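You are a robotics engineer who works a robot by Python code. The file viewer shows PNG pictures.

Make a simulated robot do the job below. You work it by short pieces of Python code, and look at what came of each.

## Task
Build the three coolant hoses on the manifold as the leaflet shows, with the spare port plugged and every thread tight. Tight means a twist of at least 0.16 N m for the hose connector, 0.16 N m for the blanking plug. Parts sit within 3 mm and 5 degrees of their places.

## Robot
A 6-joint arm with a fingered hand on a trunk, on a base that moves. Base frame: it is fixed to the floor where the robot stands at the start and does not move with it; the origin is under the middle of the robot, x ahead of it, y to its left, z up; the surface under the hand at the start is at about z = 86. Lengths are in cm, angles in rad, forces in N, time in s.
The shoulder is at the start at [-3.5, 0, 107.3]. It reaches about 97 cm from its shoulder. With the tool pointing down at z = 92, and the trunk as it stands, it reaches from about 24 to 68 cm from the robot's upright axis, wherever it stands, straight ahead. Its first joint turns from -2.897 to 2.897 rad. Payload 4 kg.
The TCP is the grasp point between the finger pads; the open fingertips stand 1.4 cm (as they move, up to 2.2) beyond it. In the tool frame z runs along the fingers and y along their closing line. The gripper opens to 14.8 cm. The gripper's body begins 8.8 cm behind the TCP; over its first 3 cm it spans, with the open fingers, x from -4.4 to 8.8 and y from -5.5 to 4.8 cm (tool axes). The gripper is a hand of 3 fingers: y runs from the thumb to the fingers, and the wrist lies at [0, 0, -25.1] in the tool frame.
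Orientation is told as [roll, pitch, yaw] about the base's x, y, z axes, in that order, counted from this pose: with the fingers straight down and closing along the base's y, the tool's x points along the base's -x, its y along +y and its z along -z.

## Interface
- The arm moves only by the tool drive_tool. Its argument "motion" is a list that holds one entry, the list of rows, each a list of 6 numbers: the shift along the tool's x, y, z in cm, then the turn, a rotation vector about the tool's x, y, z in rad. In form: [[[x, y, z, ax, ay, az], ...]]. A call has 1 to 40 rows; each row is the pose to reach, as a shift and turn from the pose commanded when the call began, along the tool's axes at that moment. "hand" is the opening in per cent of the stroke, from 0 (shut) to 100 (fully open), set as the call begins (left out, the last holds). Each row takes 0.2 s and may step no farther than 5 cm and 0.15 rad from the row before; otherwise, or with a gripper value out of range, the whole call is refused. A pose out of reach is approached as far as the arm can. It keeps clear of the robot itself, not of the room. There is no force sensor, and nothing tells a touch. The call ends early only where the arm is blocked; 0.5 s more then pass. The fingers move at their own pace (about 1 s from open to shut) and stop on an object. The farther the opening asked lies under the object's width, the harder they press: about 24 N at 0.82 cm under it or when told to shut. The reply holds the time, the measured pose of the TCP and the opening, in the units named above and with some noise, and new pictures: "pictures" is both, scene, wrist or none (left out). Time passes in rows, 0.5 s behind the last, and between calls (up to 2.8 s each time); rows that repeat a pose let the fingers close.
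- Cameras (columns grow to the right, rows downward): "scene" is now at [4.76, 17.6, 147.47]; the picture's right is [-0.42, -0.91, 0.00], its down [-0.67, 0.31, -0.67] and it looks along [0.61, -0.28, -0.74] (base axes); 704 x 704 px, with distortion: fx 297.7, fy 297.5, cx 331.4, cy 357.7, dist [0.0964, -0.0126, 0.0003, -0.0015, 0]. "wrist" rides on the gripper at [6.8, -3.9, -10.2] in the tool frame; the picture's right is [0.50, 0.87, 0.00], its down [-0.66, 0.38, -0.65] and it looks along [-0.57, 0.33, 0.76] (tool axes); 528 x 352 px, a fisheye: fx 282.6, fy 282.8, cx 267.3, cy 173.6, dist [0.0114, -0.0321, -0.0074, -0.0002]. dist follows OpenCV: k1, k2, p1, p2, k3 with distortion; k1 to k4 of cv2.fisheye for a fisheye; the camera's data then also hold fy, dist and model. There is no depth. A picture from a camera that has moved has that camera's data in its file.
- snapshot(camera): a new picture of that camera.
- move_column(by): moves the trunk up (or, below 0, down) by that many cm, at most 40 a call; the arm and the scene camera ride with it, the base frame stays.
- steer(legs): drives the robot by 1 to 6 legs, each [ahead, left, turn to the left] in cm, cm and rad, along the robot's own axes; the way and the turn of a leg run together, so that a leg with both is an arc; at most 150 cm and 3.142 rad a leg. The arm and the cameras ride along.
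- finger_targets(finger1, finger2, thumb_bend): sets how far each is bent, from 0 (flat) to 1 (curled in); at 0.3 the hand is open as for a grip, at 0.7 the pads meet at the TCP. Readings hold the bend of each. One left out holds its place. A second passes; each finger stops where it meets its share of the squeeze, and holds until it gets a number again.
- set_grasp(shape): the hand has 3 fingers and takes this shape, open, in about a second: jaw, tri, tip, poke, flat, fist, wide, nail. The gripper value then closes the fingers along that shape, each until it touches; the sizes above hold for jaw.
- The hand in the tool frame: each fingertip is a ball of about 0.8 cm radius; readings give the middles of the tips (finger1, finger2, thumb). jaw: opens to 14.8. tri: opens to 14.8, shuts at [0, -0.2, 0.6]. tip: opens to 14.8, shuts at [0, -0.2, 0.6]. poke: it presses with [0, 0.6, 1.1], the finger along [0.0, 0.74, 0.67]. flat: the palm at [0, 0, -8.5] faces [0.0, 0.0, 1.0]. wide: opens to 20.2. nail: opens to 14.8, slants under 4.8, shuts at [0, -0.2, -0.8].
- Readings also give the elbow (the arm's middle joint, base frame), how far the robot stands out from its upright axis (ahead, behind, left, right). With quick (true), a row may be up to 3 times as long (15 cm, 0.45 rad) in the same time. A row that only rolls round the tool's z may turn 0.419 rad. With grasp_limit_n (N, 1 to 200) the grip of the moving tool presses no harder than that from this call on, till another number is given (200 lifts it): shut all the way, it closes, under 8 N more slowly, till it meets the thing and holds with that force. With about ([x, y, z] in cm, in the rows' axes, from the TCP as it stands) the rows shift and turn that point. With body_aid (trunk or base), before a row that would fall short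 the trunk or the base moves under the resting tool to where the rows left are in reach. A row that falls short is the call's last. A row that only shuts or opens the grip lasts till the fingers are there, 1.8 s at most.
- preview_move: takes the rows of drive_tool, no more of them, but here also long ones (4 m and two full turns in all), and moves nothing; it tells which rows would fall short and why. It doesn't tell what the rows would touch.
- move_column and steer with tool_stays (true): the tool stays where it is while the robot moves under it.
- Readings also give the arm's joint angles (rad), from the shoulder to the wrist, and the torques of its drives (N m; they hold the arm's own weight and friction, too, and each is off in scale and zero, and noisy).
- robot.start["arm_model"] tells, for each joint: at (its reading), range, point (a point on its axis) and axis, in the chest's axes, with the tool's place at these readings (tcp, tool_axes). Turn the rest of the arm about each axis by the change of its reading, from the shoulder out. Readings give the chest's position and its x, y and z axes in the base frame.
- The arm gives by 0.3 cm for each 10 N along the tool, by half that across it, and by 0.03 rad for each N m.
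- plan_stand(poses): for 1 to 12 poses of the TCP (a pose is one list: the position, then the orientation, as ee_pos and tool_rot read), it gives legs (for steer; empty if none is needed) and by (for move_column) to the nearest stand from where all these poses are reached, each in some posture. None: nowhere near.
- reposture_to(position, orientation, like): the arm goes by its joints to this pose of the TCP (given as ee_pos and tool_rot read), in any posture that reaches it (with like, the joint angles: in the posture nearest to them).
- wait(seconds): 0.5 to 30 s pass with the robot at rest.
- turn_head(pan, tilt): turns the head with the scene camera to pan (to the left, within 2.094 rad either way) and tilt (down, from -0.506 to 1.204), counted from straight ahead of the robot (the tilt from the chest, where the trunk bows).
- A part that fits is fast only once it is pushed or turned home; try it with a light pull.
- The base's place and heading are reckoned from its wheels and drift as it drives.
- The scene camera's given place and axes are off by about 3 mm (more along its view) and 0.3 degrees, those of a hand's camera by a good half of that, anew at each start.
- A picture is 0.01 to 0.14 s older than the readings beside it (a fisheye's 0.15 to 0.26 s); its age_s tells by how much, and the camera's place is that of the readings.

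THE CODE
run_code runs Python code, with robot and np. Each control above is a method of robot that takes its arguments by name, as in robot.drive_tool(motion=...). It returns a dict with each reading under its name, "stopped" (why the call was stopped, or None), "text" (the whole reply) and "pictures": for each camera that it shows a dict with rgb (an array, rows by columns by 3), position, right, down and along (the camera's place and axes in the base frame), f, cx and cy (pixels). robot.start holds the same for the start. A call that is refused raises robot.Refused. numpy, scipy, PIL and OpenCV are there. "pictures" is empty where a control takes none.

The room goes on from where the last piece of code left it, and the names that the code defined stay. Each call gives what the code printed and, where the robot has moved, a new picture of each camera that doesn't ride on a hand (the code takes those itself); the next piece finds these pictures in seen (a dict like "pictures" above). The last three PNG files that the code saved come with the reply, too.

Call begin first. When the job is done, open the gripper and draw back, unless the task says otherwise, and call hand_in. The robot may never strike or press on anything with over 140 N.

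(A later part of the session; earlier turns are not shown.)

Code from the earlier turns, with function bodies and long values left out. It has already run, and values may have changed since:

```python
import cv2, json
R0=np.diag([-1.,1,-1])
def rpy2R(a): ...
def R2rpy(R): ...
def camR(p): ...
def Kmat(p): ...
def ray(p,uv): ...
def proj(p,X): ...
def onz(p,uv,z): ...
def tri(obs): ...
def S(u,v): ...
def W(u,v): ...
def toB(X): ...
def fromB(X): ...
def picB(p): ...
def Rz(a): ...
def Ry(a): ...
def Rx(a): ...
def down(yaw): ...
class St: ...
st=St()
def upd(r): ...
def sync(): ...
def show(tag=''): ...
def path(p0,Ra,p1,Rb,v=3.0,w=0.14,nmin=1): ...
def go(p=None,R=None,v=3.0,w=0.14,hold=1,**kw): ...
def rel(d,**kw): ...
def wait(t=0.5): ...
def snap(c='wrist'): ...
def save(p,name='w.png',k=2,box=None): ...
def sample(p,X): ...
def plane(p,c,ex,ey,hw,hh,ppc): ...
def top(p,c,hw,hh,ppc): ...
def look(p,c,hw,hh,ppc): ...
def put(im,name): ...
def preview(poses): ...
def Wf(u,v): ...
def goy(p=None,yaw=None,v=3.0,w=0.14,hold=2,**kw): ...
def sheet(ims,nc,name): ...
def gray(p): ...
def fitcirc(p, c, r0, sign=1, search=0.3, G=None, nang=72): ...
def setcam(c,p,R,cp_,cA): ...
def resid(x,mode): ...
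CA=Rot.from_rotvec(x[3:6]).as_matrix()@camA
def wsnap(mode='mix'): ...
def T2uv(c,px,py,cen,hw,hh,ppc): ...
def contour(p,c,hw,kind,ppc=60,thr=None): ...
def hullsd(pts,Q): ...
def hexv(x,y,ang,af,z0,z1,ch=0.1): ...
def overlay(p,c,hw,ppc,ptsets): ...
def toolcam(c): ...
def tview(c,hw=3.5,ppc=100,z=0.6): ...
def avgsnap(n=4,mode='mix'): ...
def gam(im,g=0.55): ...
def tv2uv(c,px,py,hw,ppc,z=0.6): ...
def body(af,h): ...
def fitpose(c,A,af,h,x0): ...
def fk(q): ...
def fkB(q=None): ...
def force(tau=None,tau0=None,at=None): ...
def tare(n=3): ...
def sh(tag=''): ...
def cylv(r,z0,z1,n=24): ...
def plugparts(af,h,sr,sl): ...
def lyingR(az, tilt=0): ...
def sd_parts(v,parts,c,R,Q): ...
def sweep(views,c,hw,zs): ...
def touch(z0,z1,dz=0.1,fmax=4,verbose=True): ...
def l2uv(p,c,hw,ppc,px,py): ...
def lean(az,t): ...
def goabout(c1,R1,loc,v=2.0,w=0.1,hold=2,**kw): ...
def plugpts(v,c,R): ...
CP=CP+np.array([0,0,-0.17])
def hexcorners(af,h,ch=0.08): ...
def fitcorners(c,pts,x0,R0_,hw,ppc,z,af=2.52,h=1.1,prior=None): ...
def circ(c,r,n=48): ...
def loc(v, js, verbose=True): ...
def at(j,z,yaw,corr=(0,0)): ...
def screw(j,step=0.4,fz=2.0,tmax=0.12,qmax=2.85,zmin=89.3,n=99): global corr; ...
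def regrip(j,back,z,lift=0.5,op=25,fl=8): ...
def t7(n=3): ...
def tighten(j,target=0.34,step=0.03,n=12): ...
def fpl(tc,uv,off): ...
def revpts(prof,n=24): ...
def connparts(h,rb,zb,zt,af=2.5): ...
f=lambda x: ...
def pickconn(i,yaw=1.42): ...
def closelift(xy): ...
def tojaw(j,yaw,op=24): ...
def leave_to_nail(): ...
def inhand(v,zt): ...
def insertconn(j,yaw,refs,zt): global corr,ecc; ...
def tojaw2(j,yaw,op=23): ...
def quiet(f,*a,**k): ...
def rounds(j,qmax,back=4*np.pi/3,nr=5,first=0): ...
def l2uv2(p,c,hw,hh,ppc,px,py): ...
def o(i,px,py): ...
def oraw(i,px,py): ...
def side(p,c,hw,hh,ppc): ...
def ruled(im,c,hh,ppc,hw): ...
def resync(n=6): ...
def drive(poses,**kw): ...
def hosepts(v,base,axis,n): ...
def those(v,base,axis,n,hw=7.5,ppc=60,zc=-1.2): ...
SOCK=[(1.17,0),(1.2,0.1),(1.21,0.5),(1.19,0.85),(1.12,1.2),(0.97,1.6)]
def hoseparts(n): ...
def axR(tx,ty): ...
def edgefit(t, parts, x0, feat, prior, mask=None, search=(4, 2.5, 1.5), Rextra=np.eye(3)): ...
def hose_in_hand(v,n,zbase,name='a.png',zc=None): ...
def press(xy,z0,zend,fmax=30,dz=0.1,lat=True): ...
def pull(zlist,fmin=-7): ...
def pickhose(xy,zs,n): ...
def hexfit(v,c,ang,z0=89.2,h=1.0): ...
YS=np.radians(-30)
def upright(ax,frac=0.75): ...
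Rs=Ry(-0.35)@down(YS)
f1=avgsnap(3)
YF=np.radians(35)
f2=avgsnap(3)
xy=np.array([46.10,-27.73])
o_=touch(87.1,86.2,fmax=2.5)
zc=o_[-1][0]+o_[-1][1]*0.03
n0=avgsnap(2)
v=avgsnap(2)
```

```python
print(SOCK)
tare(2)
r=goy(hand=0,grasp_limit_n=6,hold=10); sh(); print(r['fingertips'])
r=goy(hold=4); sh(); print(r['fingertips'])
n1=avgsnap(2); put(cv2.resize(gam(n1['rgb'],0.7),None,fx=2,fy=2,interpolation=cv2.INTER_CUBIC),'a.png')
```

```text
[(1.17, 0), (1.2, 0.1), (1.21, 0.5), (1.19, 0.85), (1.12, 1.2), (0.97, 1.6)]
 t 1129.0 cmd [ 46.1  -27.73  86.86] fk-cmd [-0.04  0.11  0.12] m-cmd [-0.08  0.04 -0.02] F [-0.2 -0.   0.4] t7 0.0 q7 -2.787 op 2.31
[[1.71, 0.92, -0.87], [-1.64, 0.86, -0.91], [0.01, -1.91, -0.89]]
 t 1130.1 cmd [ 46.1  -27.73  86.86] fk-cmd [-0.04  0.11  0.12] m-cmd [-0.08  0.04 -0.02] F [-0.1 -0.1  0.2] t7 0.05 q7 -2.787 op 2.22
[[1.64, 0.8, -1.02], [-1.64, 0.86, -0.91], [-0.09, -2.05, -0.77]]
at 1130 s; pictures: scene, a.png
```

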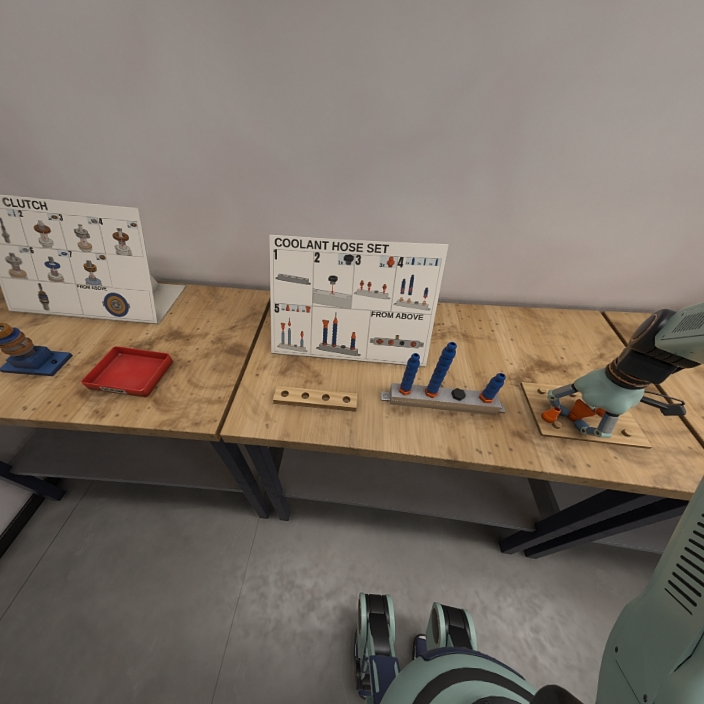

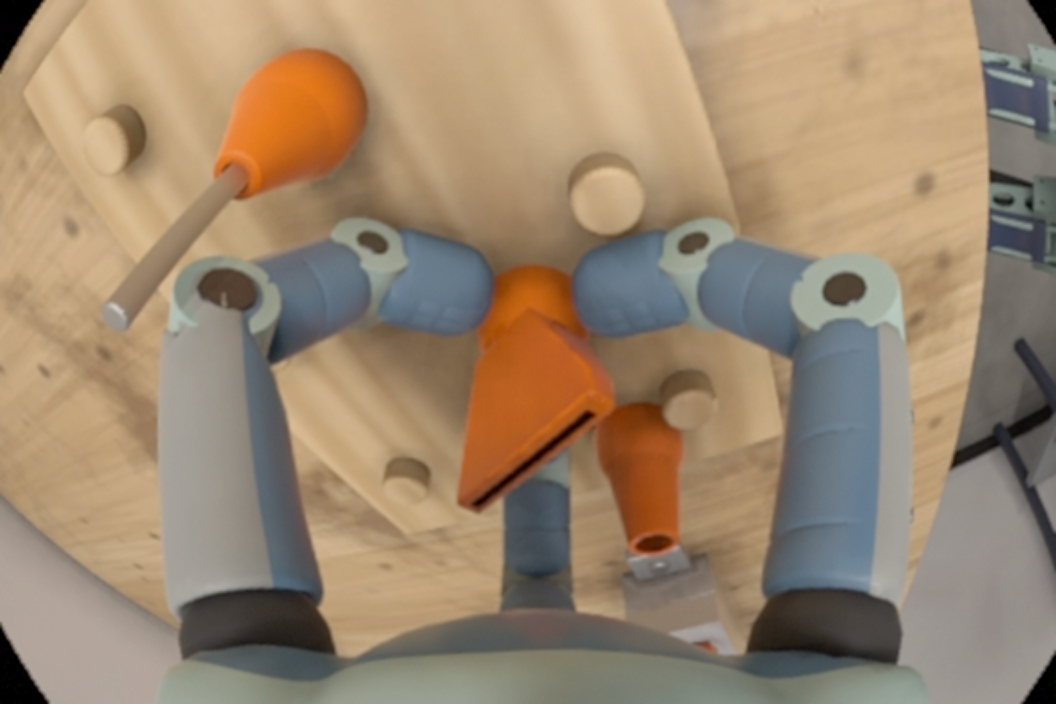

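```python
ims=[tview(n1,4,60,-1.5)]
goy([46.10,-27.73,87.5],v=0.2,hold=3); sh(); a=avgsnap(2); ims.append(tview(a,4,60,-1.5))
wait(2); sh(); a=avgsnap(2); ims.append(tview(a,4,60,-1.5))
sheet([gam(i,0.7) for i in ims],3,'a.png')
```

```text
t 1131.6 cmd [ 46.1  -27.73  87.5 ] fk-cmd [-0.03  0.03  0.16] m-cmd [0.08 0.01 0.01] F [-0.1 -0.1  0.5] t7 -0.04 q7 -2.787 op 2.22
 t 1133.6 cmd [ 46.1  -27.73  87.5 ] fk-cmd [-0.03  0.03  0.16] m-cmd [0.08 0.01 0.  ] F [-0.1  0.  -0.1] t7 -0.02 q7 -2.787 op 2.22
at 1134 s; pictures: scene, a.png
```

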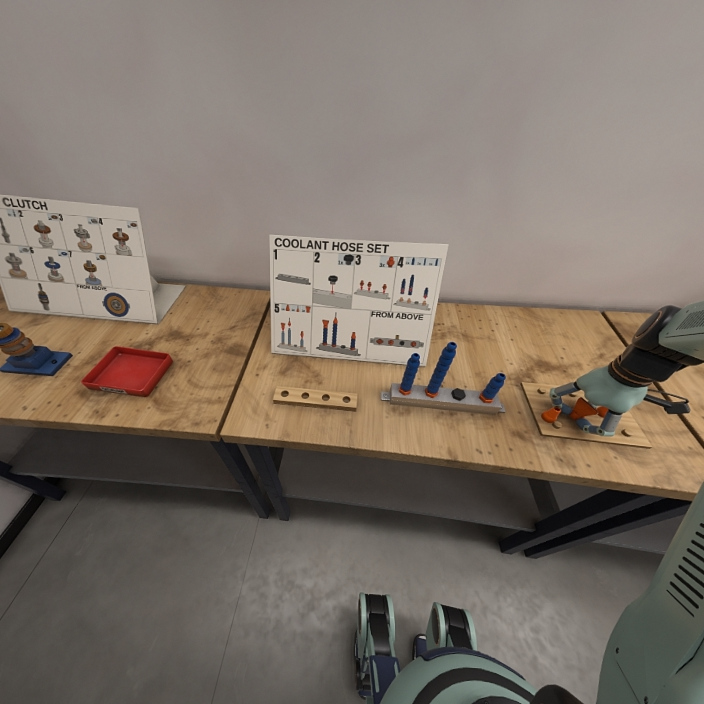

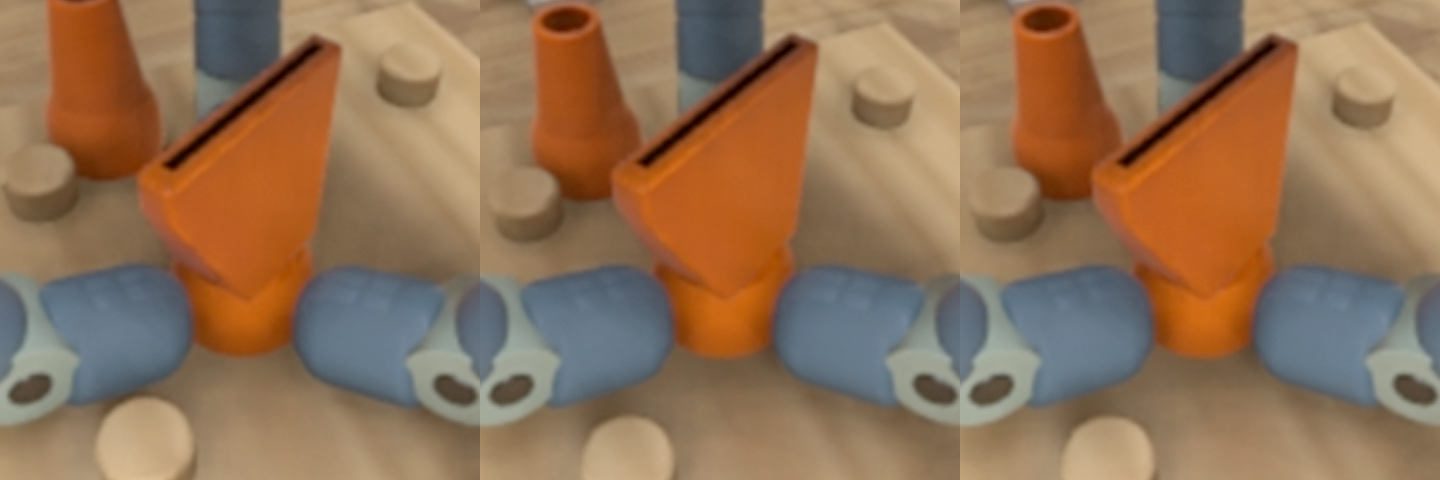

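```python
def slotfit(v,c,ang,L=1.5,verbose=True):
    # v: camera (some frame with z up); c: centre of slot; returns centre and angle on plane z=c[2]
    ppc=60; hw=2.6
    a=(np.arange(int(2*hw*ppc))+.5)/ppc-hw
    e1=np.array([np.cos(ang),np.sin(ang),0]); e2=np.array([-np.sin(ang),np.cos(ang),0])
    im=plane(v,c,e1,e2,hw,0.6,ppc).astype(float); b=(np.arange(im.shape[0])+.5)/ppc-0.6
    R_=im[...,0]; w=np.clip(0.55*np.percentile(R_[:,int(1.6*ppc):int(3.6*ppc)],60)-R_,0,None)
    from scipy.ndimage import label
    lab,n=label(w>0); k=np.argmax([ (w*(lab==i))[:,int(1.6*ppc):int(3.6*ppc)].sum() for i in range(1,n+1)])+1; w=w*(lab==k)
    s=w.sum(0); m=s>0.5*np.median(s[s>0]); x0,x1=a[m][0],a[m][-1]
    mm=(a>x0+0.2)&(a<x1-0.2); yb=(w*b[:,None]).sum(0)[mm]/s[mm]; pf=np.polyfit(a[mm],yb,1)
    xc=(x0+x1)/2; cc=np.array(c)+xc*e1+np.polyval(pf,xc)*e2; an=ang+np.arctan(pf[0])
    if verbose: print('slot c',cc.round(3),'ang',round(np.degrees(an),2),'len',round(x1-x0,3))
    return cc,an,x1-x0
def hcam(v): return setcam(v,np.zeros(3),R0,CP,CA)
# in-hand frame = base frame at yaw 0
for v_ in (n1,a): slotfit(hcam(v_),[0,0,4.45],np.radians(29-35))
slotfit(hcam(v),[0,0,4.45],np.radians(29-35))
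wait(3); b=avgsnap(2); slotfit(hcam(b),[0,0,4.45],np.radians(29-35))
goy([46.10,-27.73,89.0],v=0.4,hold=3); b=avgsnap(2); slotfit(hcam(b),[0,0,4.45],np.radians(29-35)); sh()
put(gam(tview(b,4,100,-1.5),0.7),'a.png')
```

```text
slot c [-0.026 -0.169  4.45 ] ang -7.57 len 3.267
slot c [-0.001 -0.087  4.45 ] ang -8.03 len 3.3
slot c [-0.042 -0.08   4.45 ] ang -6.01 len 3.217
slot c [-0.001 -0.087  4.45 ] ang -8.04 len 3.3
slot c [ 0.008 -0.088  4.45 ] ang -8.06 len 3.317
 t 1138.1 cmd [ 46.1  -27.73  89.  ] fk-cmd [0.04 0.04 0.09] m-cmd [ 0.09  0.17 -0.01] F [-0.2  0.1  0.9] t7 0.03 q7 -2.784 op 2.22
at 1138 s; pictures: scene, a.png
```

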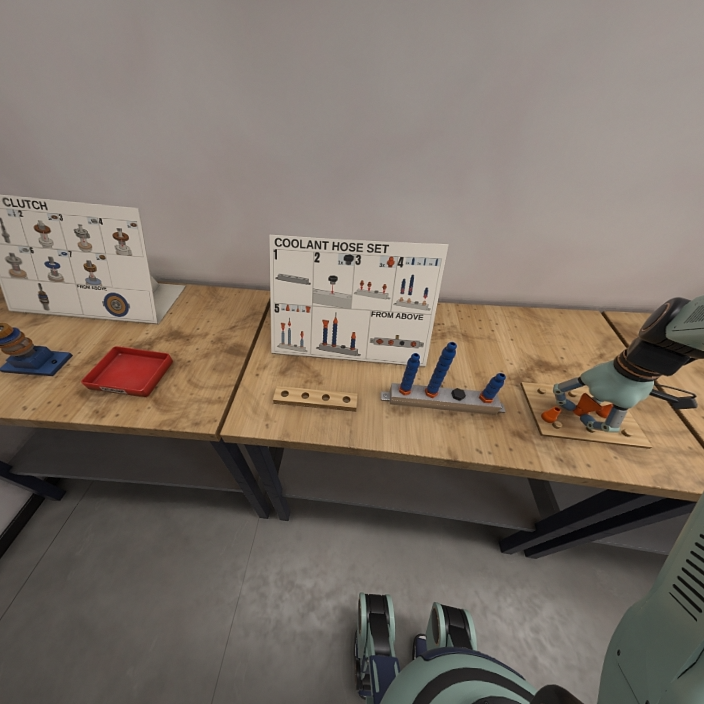

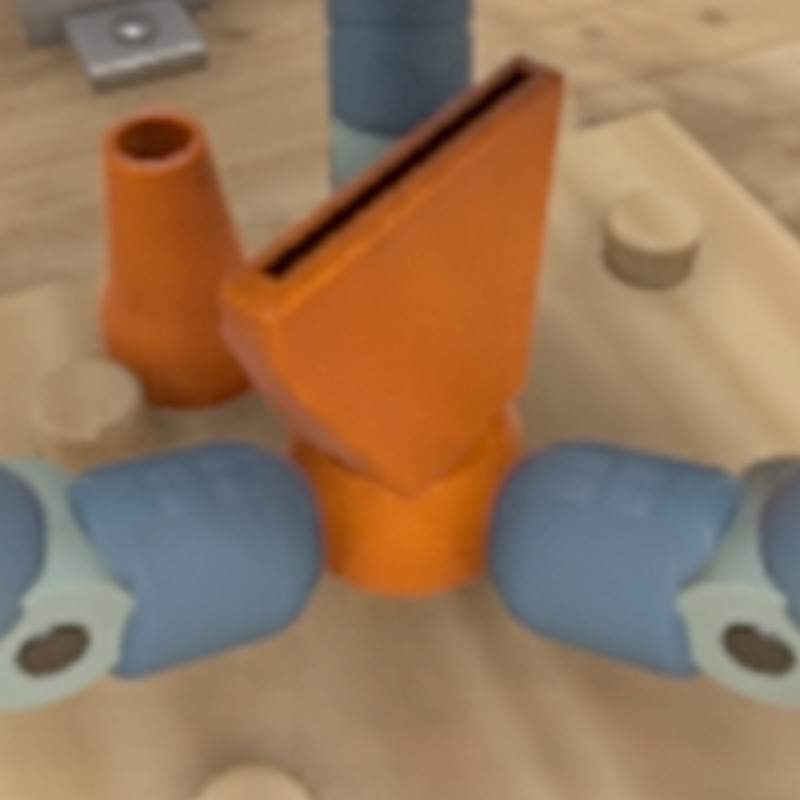

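```python
goy([46.10,-27.73,96],v=1.0,hold=1)
goy([46.10,-27.73,109.5],v=2.0,hold=3); b=avgsnap(1); slotfit(hcam(b),[0,0,4.45],np.radians(-8)); sh()
YP=np.radians(-82.5)
goy([46.5,-15,109.5],np.radians(-20),v=1.5,w=0.1,hold=1)
goy([47.27,8.95,109.5],YP,v=1.5,w=0.1,hold=4); b=avgsnap(2); slotfit(hcam(b),[0,0,4.45],np.radians(-8)); sh()
put(cv2.resize(gam(b['rgb'],0.7),None,fx=2,fy=2,interpolation=cv2.INTER_CUBIC),'a.png')
```

```text
slot c [0.835 0.255 4.45 ] ang -5.64 len 1.267
 t 1141.9 cmd [ 46.1  -27.73 109.5 ] fk-cmd [-0.05  0.09  0.13] m-cmd [-0.12  0.05 -0.12] F [-0.4  0.3  1.9] t7 -0.02 q7 -2.765 op 2.25
slot c [0.056 0.042 4.45 ] ang -9.91 len 3.183
 t 1148.5 cmd [ 47.27   8.95 109.5 ] fk-cmd [0.15 0.14 0.13] m-cmd [0.18 0.02 0.  ] F [-0.6 -0.9  3.6] t7 -0.05 q7 0.065 op 2.24
at 1149 s; pictures: scene, a.png
```

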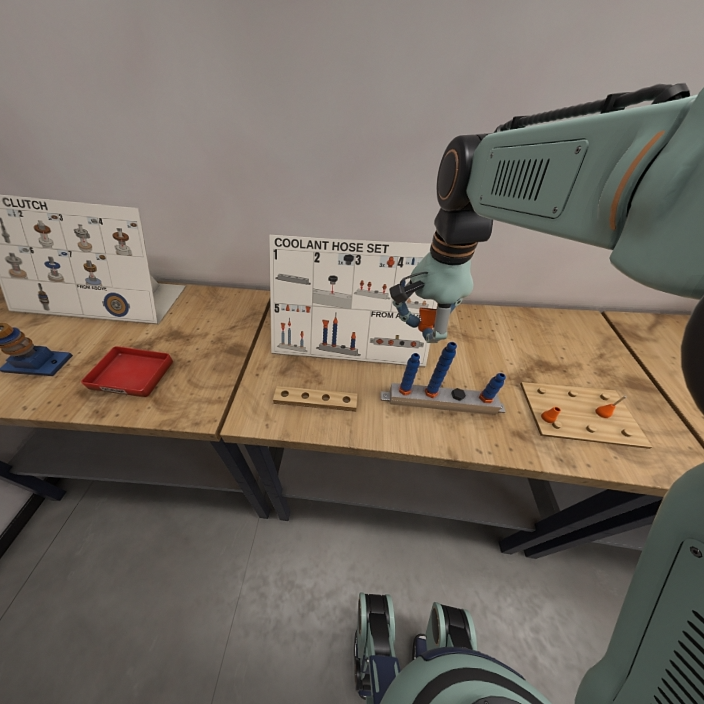

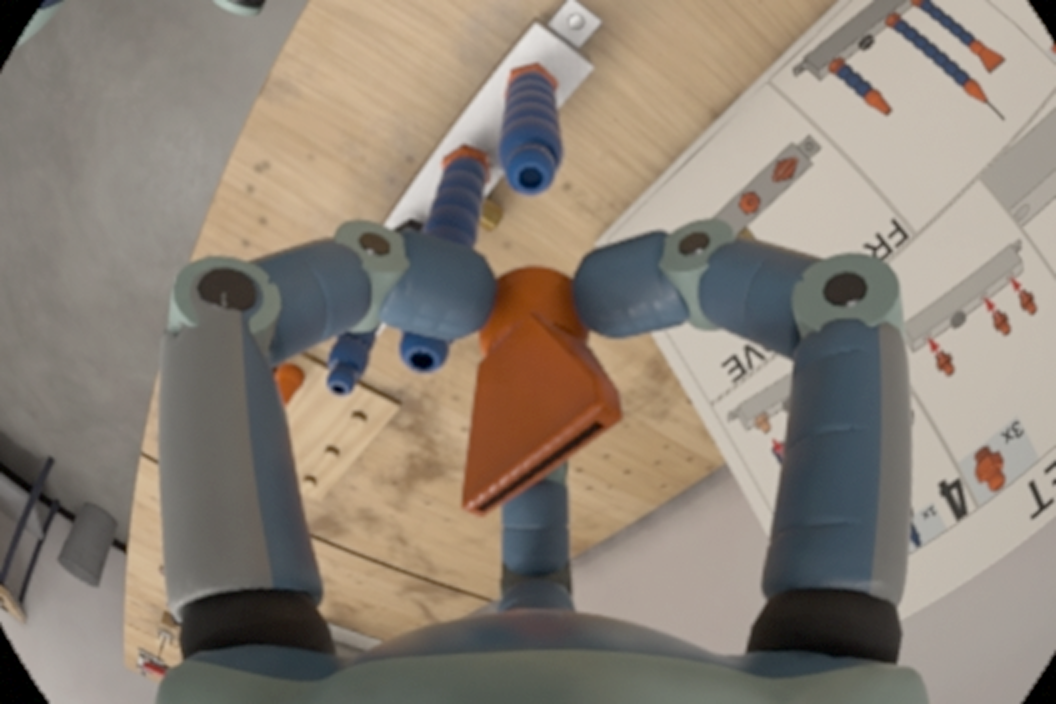

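```python
c2=avgsnap(4)
ims=[]
for v_ in (v,a,c2):
    e1=np.array([np.cos(-0.14),np.sin(-0.14),0]); e2=np.array([-e1[1],e1[0],0])
    im=gam(plane(hcam(v_),[0,0,4.45],e1,-e2,2.5,0.8,250),0.6).copy(); cv2.line(im,(0,200),(1250,200),(0,255,0),1); cv2.line(im,(625,0),(625,400),(0,255,0),1); ims.append(im)
sheet(ims,1,'a.png')
sheet([gam(tview(v_,4,60,-1.5),0.7) for v_ in (v,a,c2)],3,'b.png')
slotfit(hcam(c2),[0,0,4.45],np.radians(-8))
cc,r_,e=fitcirc(c2,[47.27,8.95,102.0],0.42,search=0.3,G=c2['rgb'][...,2].astype(float)); print(cc,r_,e)
```

```text
slot c [0.056 0.042 4.45 ] ang -9.92 len 3.15
[ 47.092   8.975 102.   ] 0.40471846105013026 0.005507167872477622
at 1149 s; pictures: a.png, b.png
```

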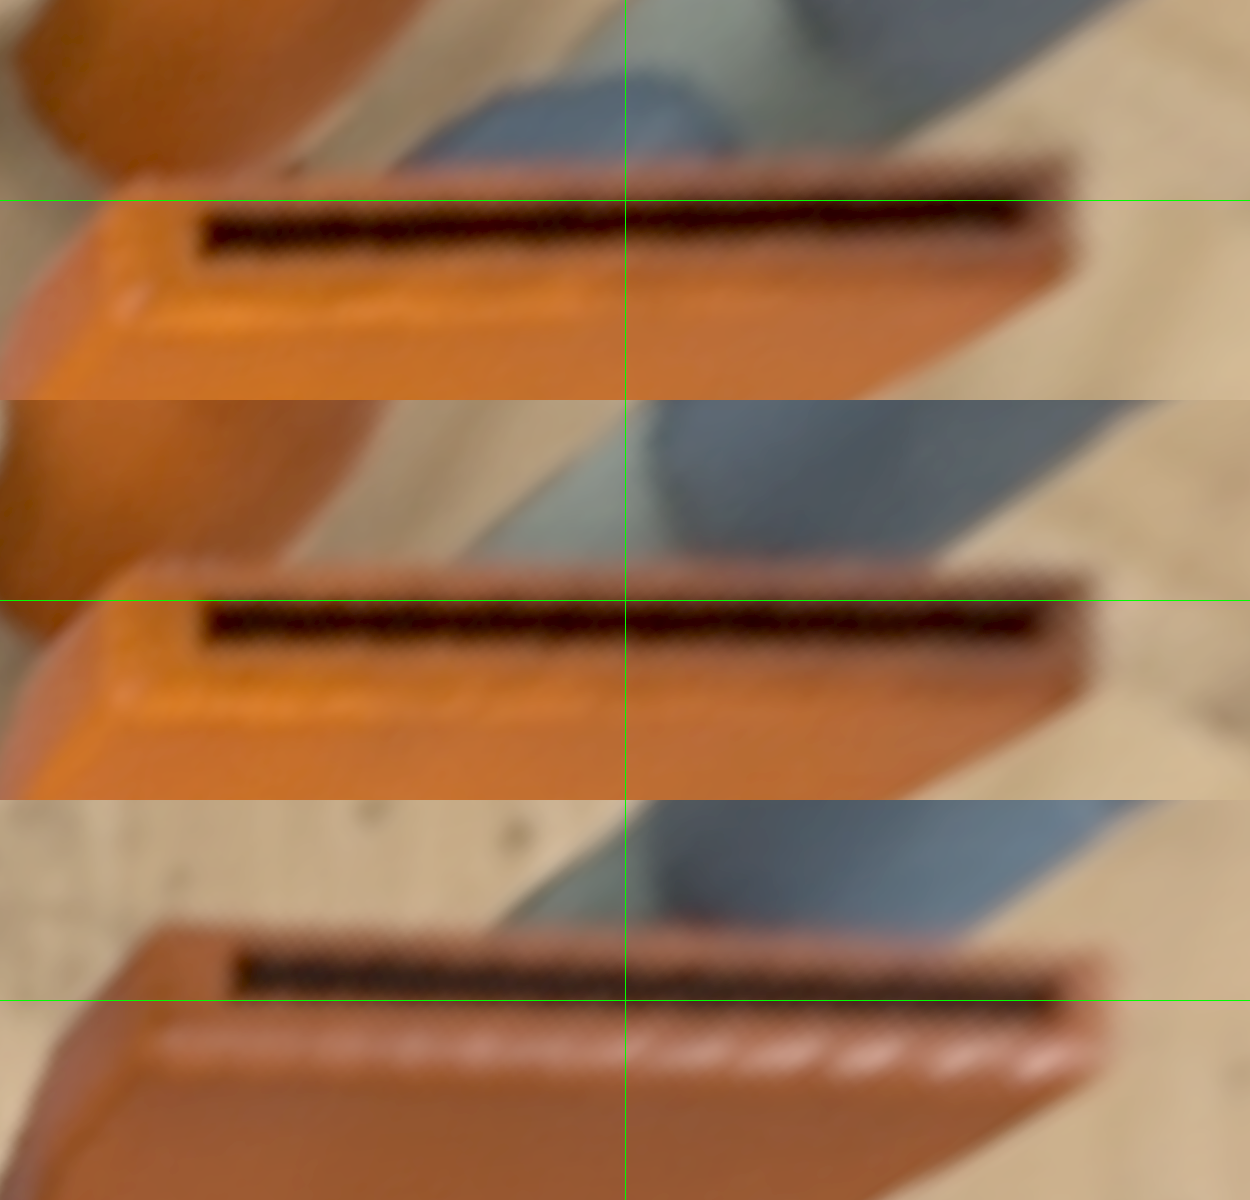

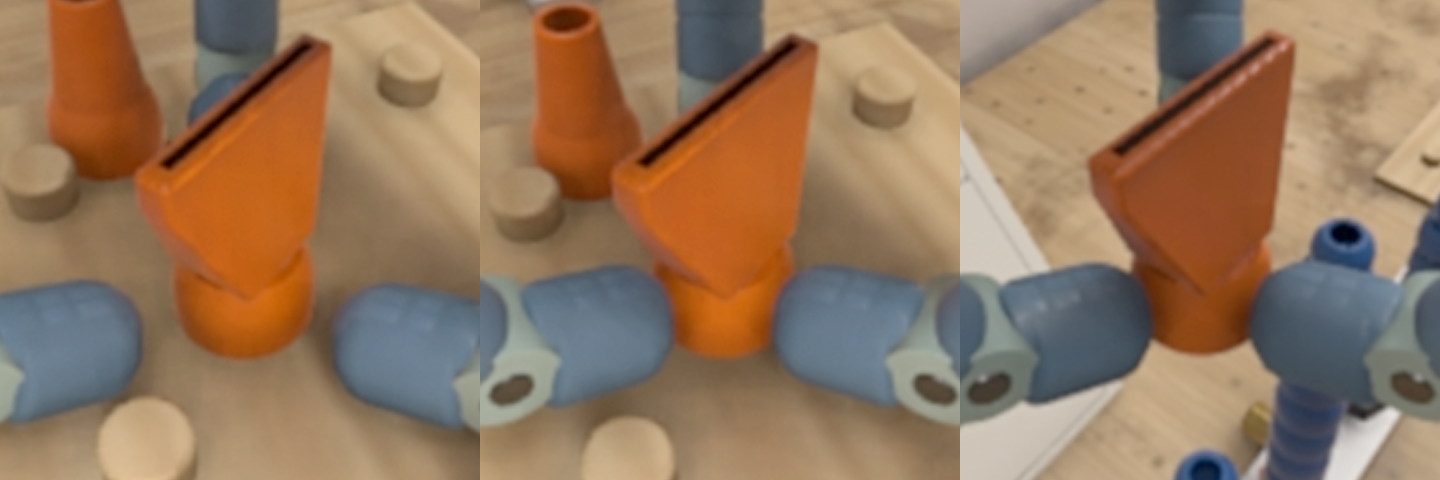

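```python
obs=[]
def holem(c0,zt,n=2):
    v_=avgsnap(n); cc,r_,e=fitcirc(v_,[c0[0],c0[1],zt],0.42,search=0.3,G=v_['rgb'][...,2].astype(float))
    vt=setcam(v_,st.cp,st.cR,CP,CA); c2_,_,_=fitcirc(vt,[c0[0],c0[1],zt],0.42,search=0.3,G=v_['rgb'][...,2].astype(float))
    print('hole',cc.round(3),round(r_,3),round(e,3),'cmdR',c2_.round(3),'rel',(c2_-st.cp).round(3)); return v_,cc,c2_
YP=np.radians(-80.8)
for z in (107.5,105.5,104.5):
    goy([47.09,8.97,z],YP,v=1.0,hold=4); v_,cc,cb=holem([47.09,8.97],102.0); obs.append((setcam(v_,st.cp,st.cR,CP,CA),proj(setcam(v_,st.cp,st.cR,CP,CA),cb)[0])); slotfit(hcam(v_),[0,0,4.45],np.radians(-9)); sh()
print(tri(obs))
put(gam(tview(v_,5,80,1.0),0.7),'a.png')
```

```text
hole [ 47.22    8.943 102.   ] 0.414 0.01 cmdR [ 47.217   8.926 102.   ] rel [ 0.127 -0.044 -5.5  ]
slot c [0.645 0.342 4.45 ] ang -5.79 len 1.017
 t 1150.0 cmd [ 47.09   8.97 107.5 ] fk-cmd [0.03 0.14 0.07] m-cmd [-0.01  0.05 -0.03] F [-0.5 -1.   3.8] t7 -0.02 q7 0.04 op 2.28
hole [ 47.26    8.981 102.   ] 0.416 0.008 cmdR [ 47.257   8.971 102.   ] rel [ 0.167  0.001 -3.5  ]
slot c [ 0.004 -0.031  4.45 ] ang -8.69 len 3.233
 t 1151.3 cmd [ 47.09   8.97 105.5 ] fk-cmd [-0.02  0.1   0.18] m-cmd [ 0.05  0.08 -0.02] F [-0.5 -1.1  3.5] t7 0.04 q7 0.04 op 2.29
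hole [ 47.263   8.979 102.   ] 0.418 0.006 cmdR [ 47.262   8.971 102.   ] rel [ 0.172  0.001 -2.5  ]
slot c [-0.023 -0.095  4.45 ] ang -8.98 len 3.267
 t 1152.4 cmd [ 47.09   8.97 104.5 ] fk-cmd [0.04 0.11 0.15] m-cmd [0.08 0.18 0.07] F [-0.5 -0.9  4.1] t7 -0.03 q7 0.04 op 2.3
(array([ 47.256,   8.944, 101.972]), [array([ 0.7, -0.1]), array([-0.3,  0.1]), array([-0.4,  0. ])])
at 1152 s; pictures: scene, a.png
```

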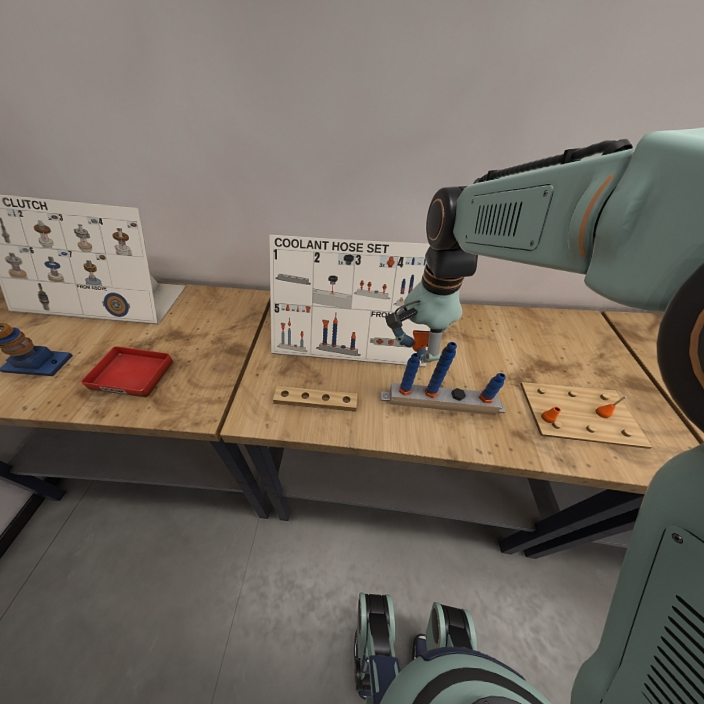

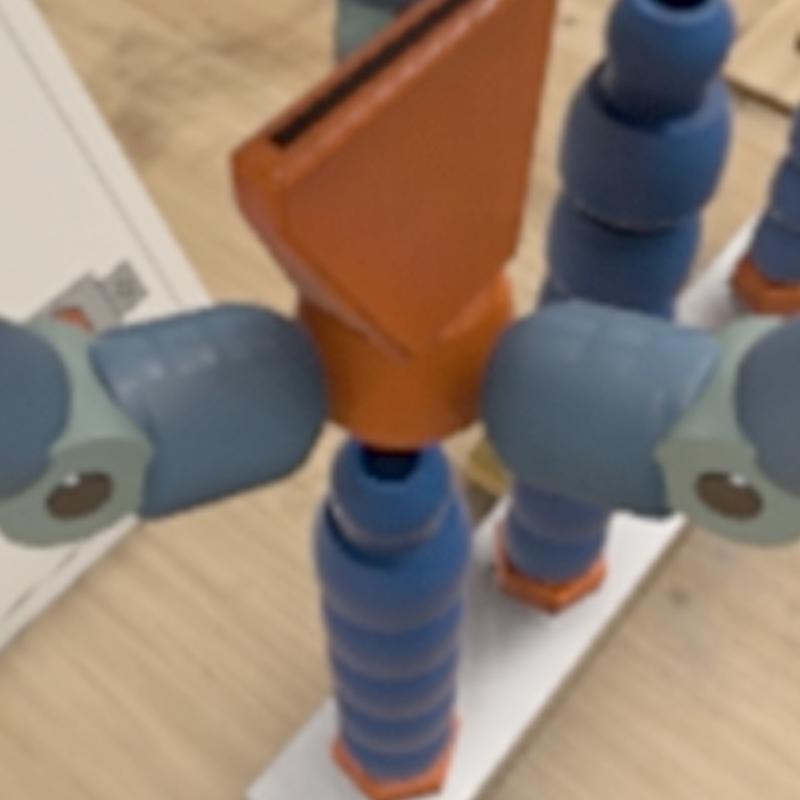

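```python
goy([47.31,8.98,104.0],YP,v=0.5,hold=4); v_=avgsnap(3); vt=setcam(v_,st.cp,st.cR,CP,CA)
cs,an,L=slotfit(hcam(v_),[0,0,4.45],np.radians(-9)); print('slot in B',np.degrees(an+st.yaw)+180); sh()
im=top(vt,[47.2,6,89.2],9,4,70).copy()
for x in (45.2,47.2,49.2):
    y=int((4-(x-47.2))*70); cv2.line(im,(0,y),(im.shape[1],y),(0,255,0),1)
put(im,'a.png')
put(gam(tview(v_,5,80,1.0),0.7),'b.png')
```

```text
slot c [0.606 0.312 4.45 ] ang -4.12 len 0.883
slot in B 95.08079358686534
 t 1153.7 cmd [ 47.31   8.98 104.  ] fk-cmd [-0.08  0.02  0.16] m-cmd [ 0.   -0.02  0.13] F [-0.4 -0.9  3.6] t7 0.0 q7 0.038 op 2.3
at 1154 s; pictures: scene, a.png, b.png
```

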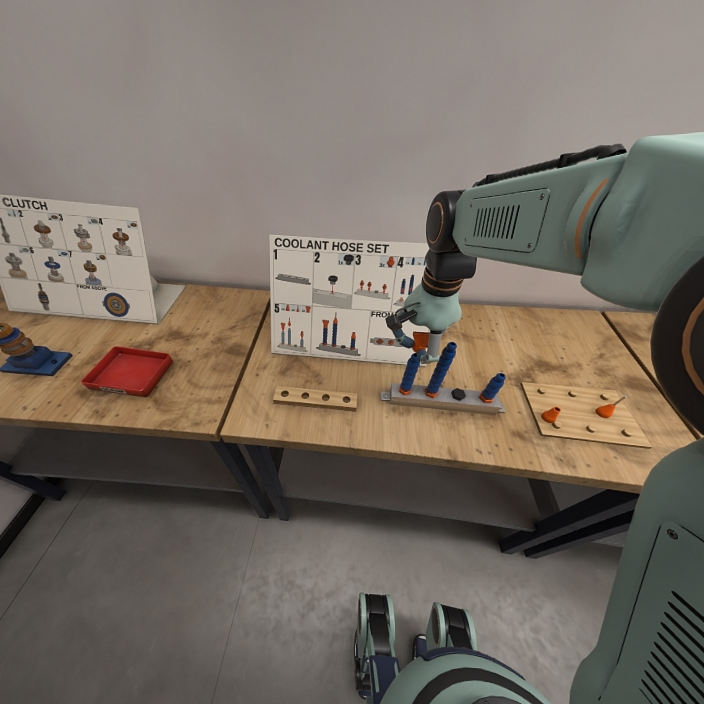

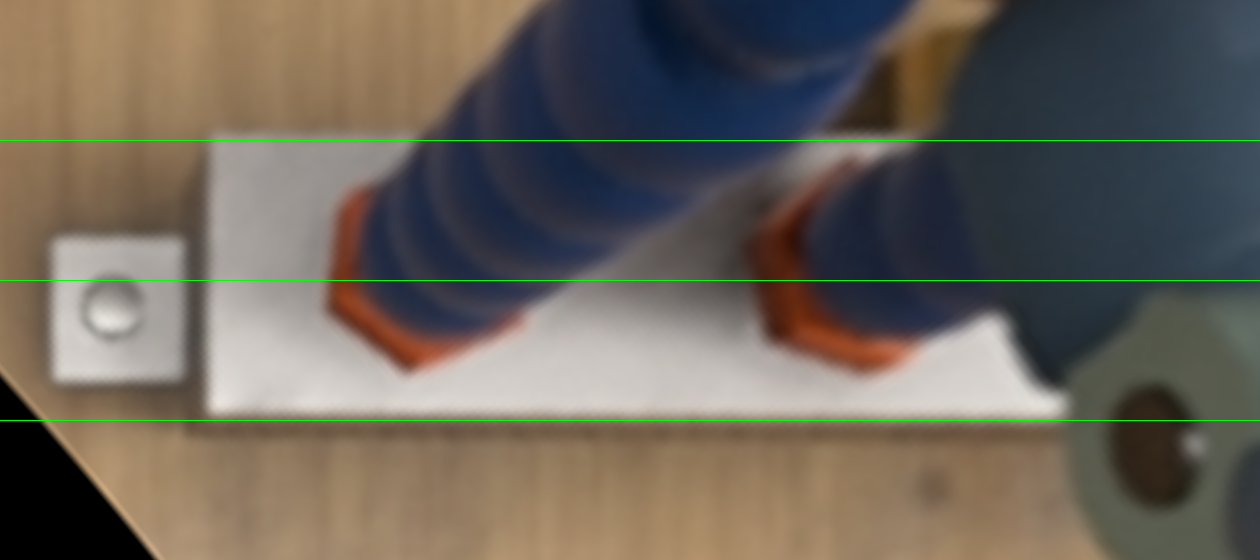

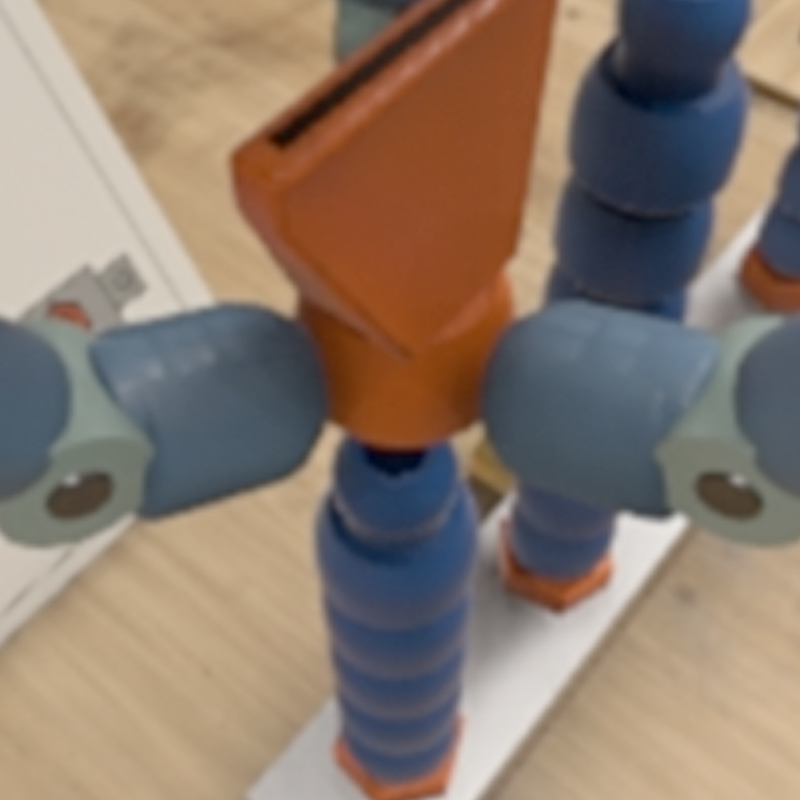

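```python
def slotfit(v,c,ang,verbose=True,hh=0.26):
    from scipy.ndimage import label
    ppc=60; hw=2.2; c=np.array(c,float)
    a=(np.arange(int(2*hw*ppc))+.5)/ppc-hw
    for it in range(3):
        e1=np.array([np.cos(ang),np.sin(ang),0]); e2=np.array([-np.sin(ang),np.cos(ang),0])
        im=plane(v,c,e1,e2,hw,hh,ppc).astype(float); b=(np.arange(im.shape[0])+.5)/ppc-hh
        R_=im[...,0]; mid=R_[:,int(1.0*ppc):int(3.4*ppc)]; lo=np.median(mid.min(0)); hi=np.percentile(mid,70)
        w=np.clip((lo+hi)/2-R_,0,None)
        lab,n=label(w>0); k=lab[R_[:,int(hw*ppc)].argmin(),int(hw*ppc)]; w=w*(lab==k)
        s=w.sum(0); m=s>0.3*np.median(s[s>0]); x0,x1=a[m][0],a[m][-1]
        mm=(a>x0+0.2)&(a<x1-0.2)&(s>0); yb=(w*b[:,None]).sum(0)[mm]/s[mm]; pf=np.polyfit(a[mm],yb,1)
        xc=(x0+x1)/2; c=c+xc*e1+np.polyval(pf,xc)*e2; ang=ang+np.arctan(pf[0])
    if verbose: print('slot c',c.round(3),'ang',round(np.degrees(ang),2),'len',round(x1-x0,3))
    return c,ang,x1-x0
for k in (v,a,c2,v_): slotfit(hcam(k),[0,-0.04,4.45],np.radians(-8))
goy([47.42,9.05,103.0],YP,v=0.5,hold=4); v_=avgsnap(3)
cs,an,L=slotfit(hcam(v_),[0,-0.08,4.45],np.radians(-9)); print('slot in B',np.degrees(an+st.yaw)+180); sh()
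im=gam(tview(v_,4,110,1.0),0.7).copy(); cv2.line(im,(440,0),(440,880),(0,255,0),1); put(im,'b.png')
```

```text
slot c [-0.039 -0.08   4.45 ] ang -6.0 len 3.267
slot c [ 0.01  -0.088  4.45 ] ang -8.04 len 3.333
slot c [0.07 0.04 4.45] ang -9.92 len 3.217
slot c [-0.008 -0.099  4.45 ] ang -9.04 len 3.317
slot c [0.048 0.007 4.45 ] ang -9.46 len 3.317
slot in B 89.735614427404
 t 1155.2 cmd [ 47.42   9.05 103.  ] fk-cmd [-0.01  0.03  0.11] m-cmd [0.01 0.12 0.  ] F [-0.5 -0.9  3.5] t7 -0.01 q7 0.042 op 2.29
at 1155 s; pictures: scene, b.png
```

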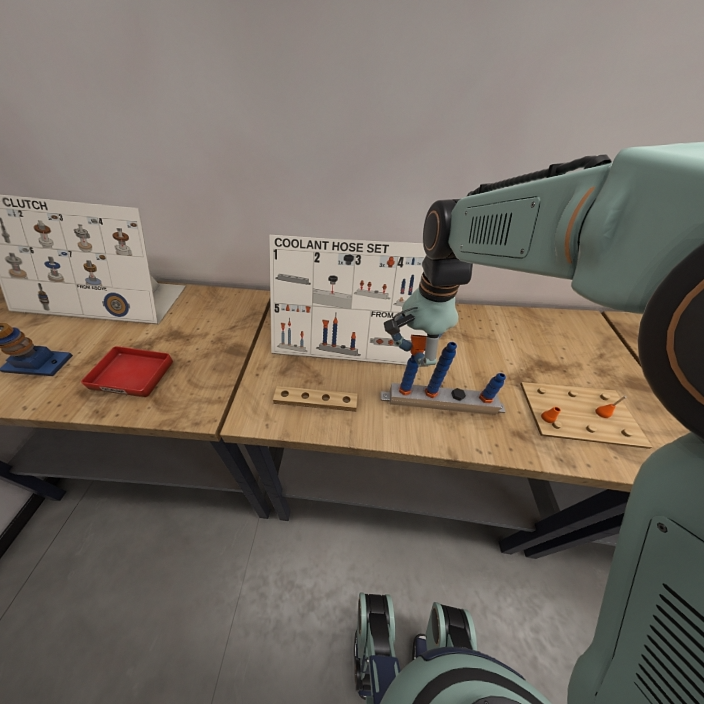

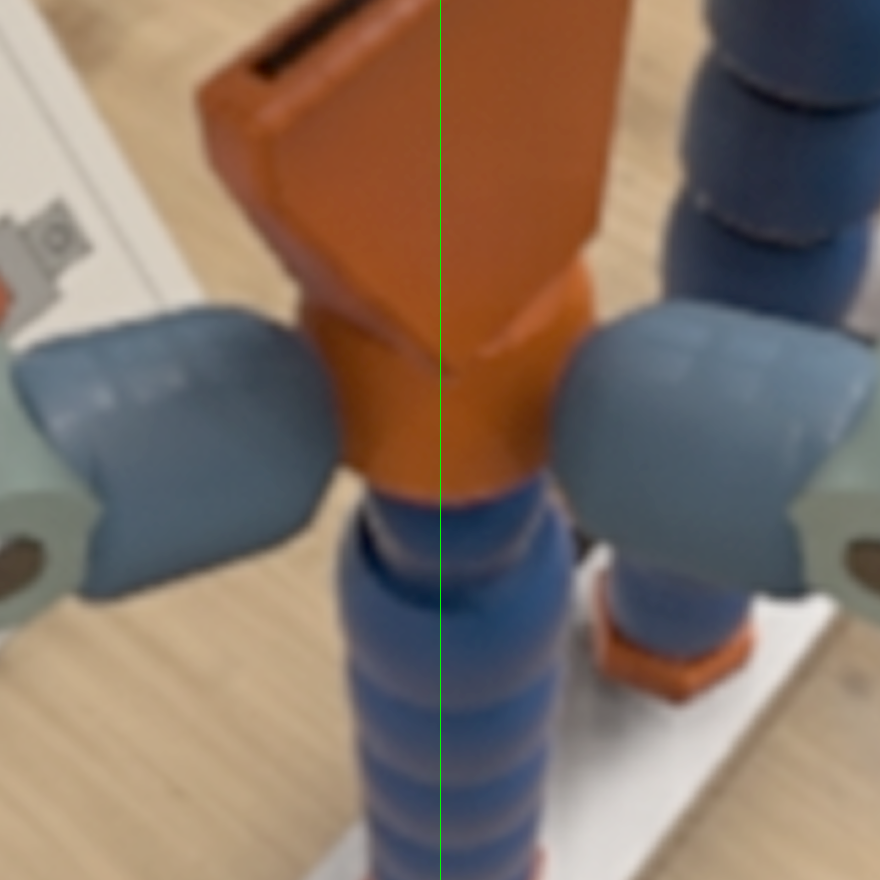

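```python
goy([47.33,8.99,102.6],YP,v=0.3,hold=2); tare(2)
T=press([47.33,8.99],102.6,101.3,fmax=3,dz=0.12)
wait(0.5); v_=avgsnap(3)
cs,an,L=slotfit(hcam(v_),[0,-0.04,4.45],np.radians(-9)); print('slot in B',np.degrees(an+st.yaw)+180); sh()
im=gam(tview(v_,4,110,-0.5),0.7).copy(); cv2.line(im,(440,0),(440,880),(0,255,0),1); put(im,'b.png')
```

```text
z 102.48 fkz 102.59 mz 102.44 dxy [-0.07  0.09] F [-0.3 -0.1  0.7] op 2.27 tipz [-0.89, -0.91, -0.93]
z 102.36 fkz 102.45 mz 102.35 dxy [-0.01  0.11] F [-0.3 -0.1 -0. ] op 2.27 tipz [-0.89, -0.91, -0.93]
z 102.24 fkz 102.34 mz 102.25 dxy [-0.02  0.11] F [-0.2 -0.1  0. ] op 2.27 tipz [-0.89, -0.91, -0.93]
z 102.12 fkz 102.17 mz 102.24 dxy [-0.01  0.12] F [ 0.1 -0.  -0.4] op 2.27 tipz [-0.89, -0.91, -0.93]
z 102.00 fkz 102.10 mz 102.02 dxy [-0.03  0.12] F [ 0.1 -0.  -0.2] op 2.27 tipz [-0.89, -0.91, -0.93]
z 101.88 fkz 101.97 mz 101.88 dxy [-0.01  0.13] F [-0.2 -0.1 -0. ] op 2.27 tipz [-0.89, -0.91, -0.93]
z 101.76 fkz 101.90 mz 101.78 dxy [-0.03  0.12] F [ 0.1 -0.5 -0.1] op 2.25 tipz [-0.89, -0.91, -0.93]
z 101.64 fkz 101.81 mz 101.81 dxy [-0.01  0.24] F [ 0.9 -1.3  0.5] op 2.25 tipz [-0.89, -0.94, -0.93]
z 101.52 fkz 101.69 mz 101.63 dxy [-0.    0.14] F [ 0.5 -0.9  2.4] op 2.27 tipz [-0.89, -0.94, -0.93]
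z 101.40 fkz 101.63 mz 101.50 dxy [-0.02  0.14] F [ 0.5 -0.5  3.1] op 2.28 tipz [-0.89, -0.94, -0.93]
slot c [ 0.043 -0.089  4.45 ] ang -8.98 len 3.417
slot in B 90.21534186083281
 t 1162.5 cmd [ 47.33   8.99 101.4 ] fk-cmd [-0.02  0.13  0.23] m-cmd [0.06 0.16 0.09] F [ 0.  -0.5  3.4] t7 0.03 q7 0.042 op 2.32
at 1163 s; pictures: scene, b.png
```

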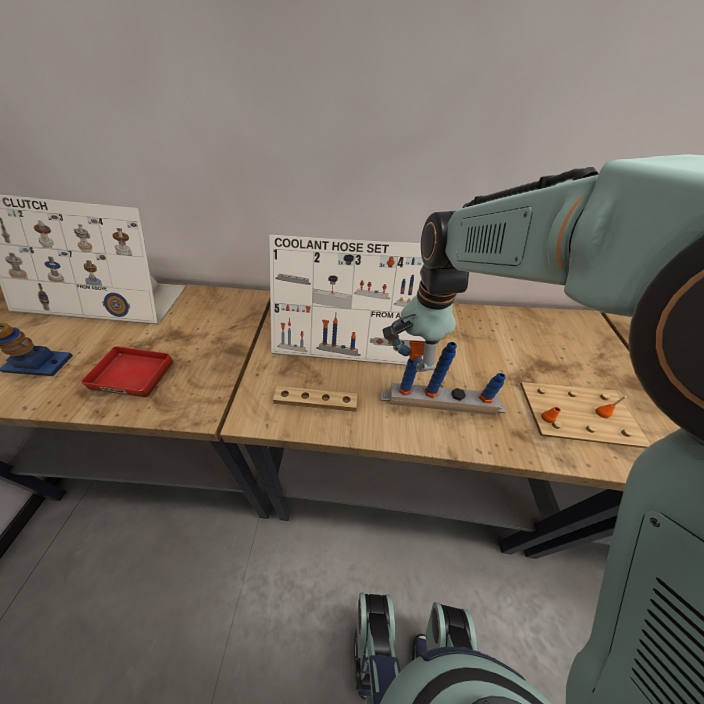

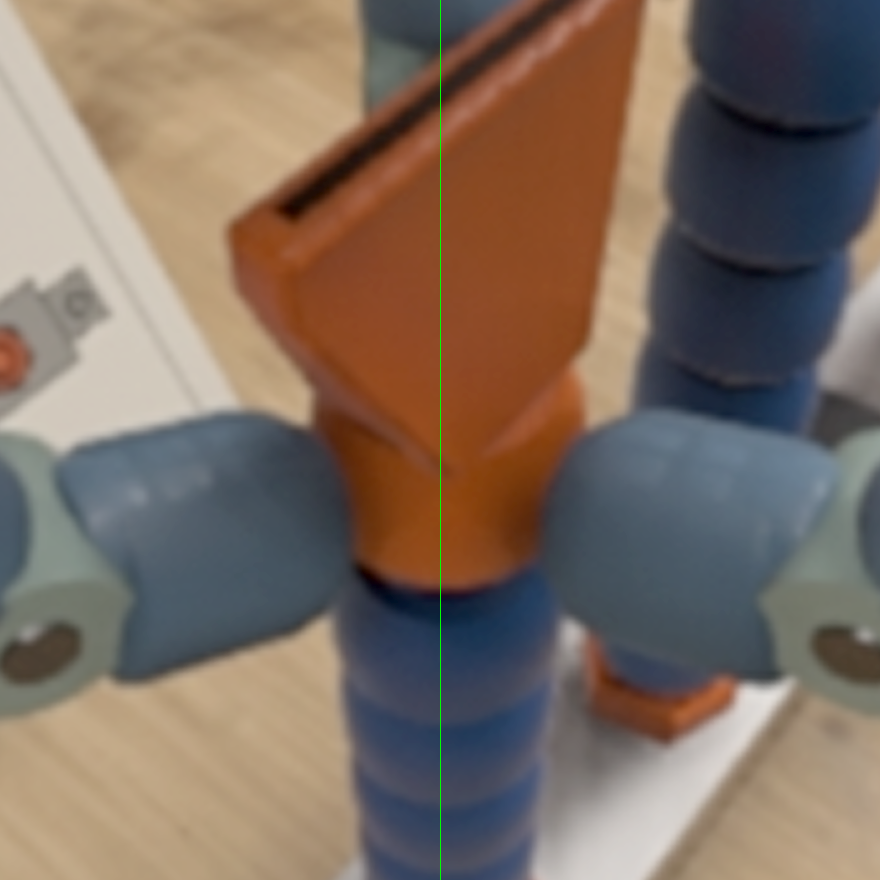

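```python
r=goy(hand=0,grasp_limit_n=200,hold=7); sh(); print(r['fingertips'])
v_=avgsnap(3)
cs,an,L=slotfit(hcam(v_),[0,-0.04,4.45],np.radians(-9)); print('slot in B',np.degrees(an+st.yaw)+180)
im=gam(tview(v_,4,110,-1.0),0.7).copy(); cv2.line(im,(440,0),(440,880),(0,255,0),1); put(im,'b.png')
```

```text
t 1164.2 cmd [ 47.33   8.99 101.4 ] fk-cmd [0.03 0.14 0.23] m-cmd [0.03 0.08 0.09] F [ 0.2 -0.2  1.4] t7 -0.01 q7 0.042 op 2.24
[[1.53, 0.77, -0.99], [-1.62, 0.88, -0.94], [0.0, -1.96, -1.03]]
slot c [0.201 0.057 4.45 ] ang -11.0 len 3.417
slot in B 88.19969814599949
at 1164 s; pictures: scene, b.png
```

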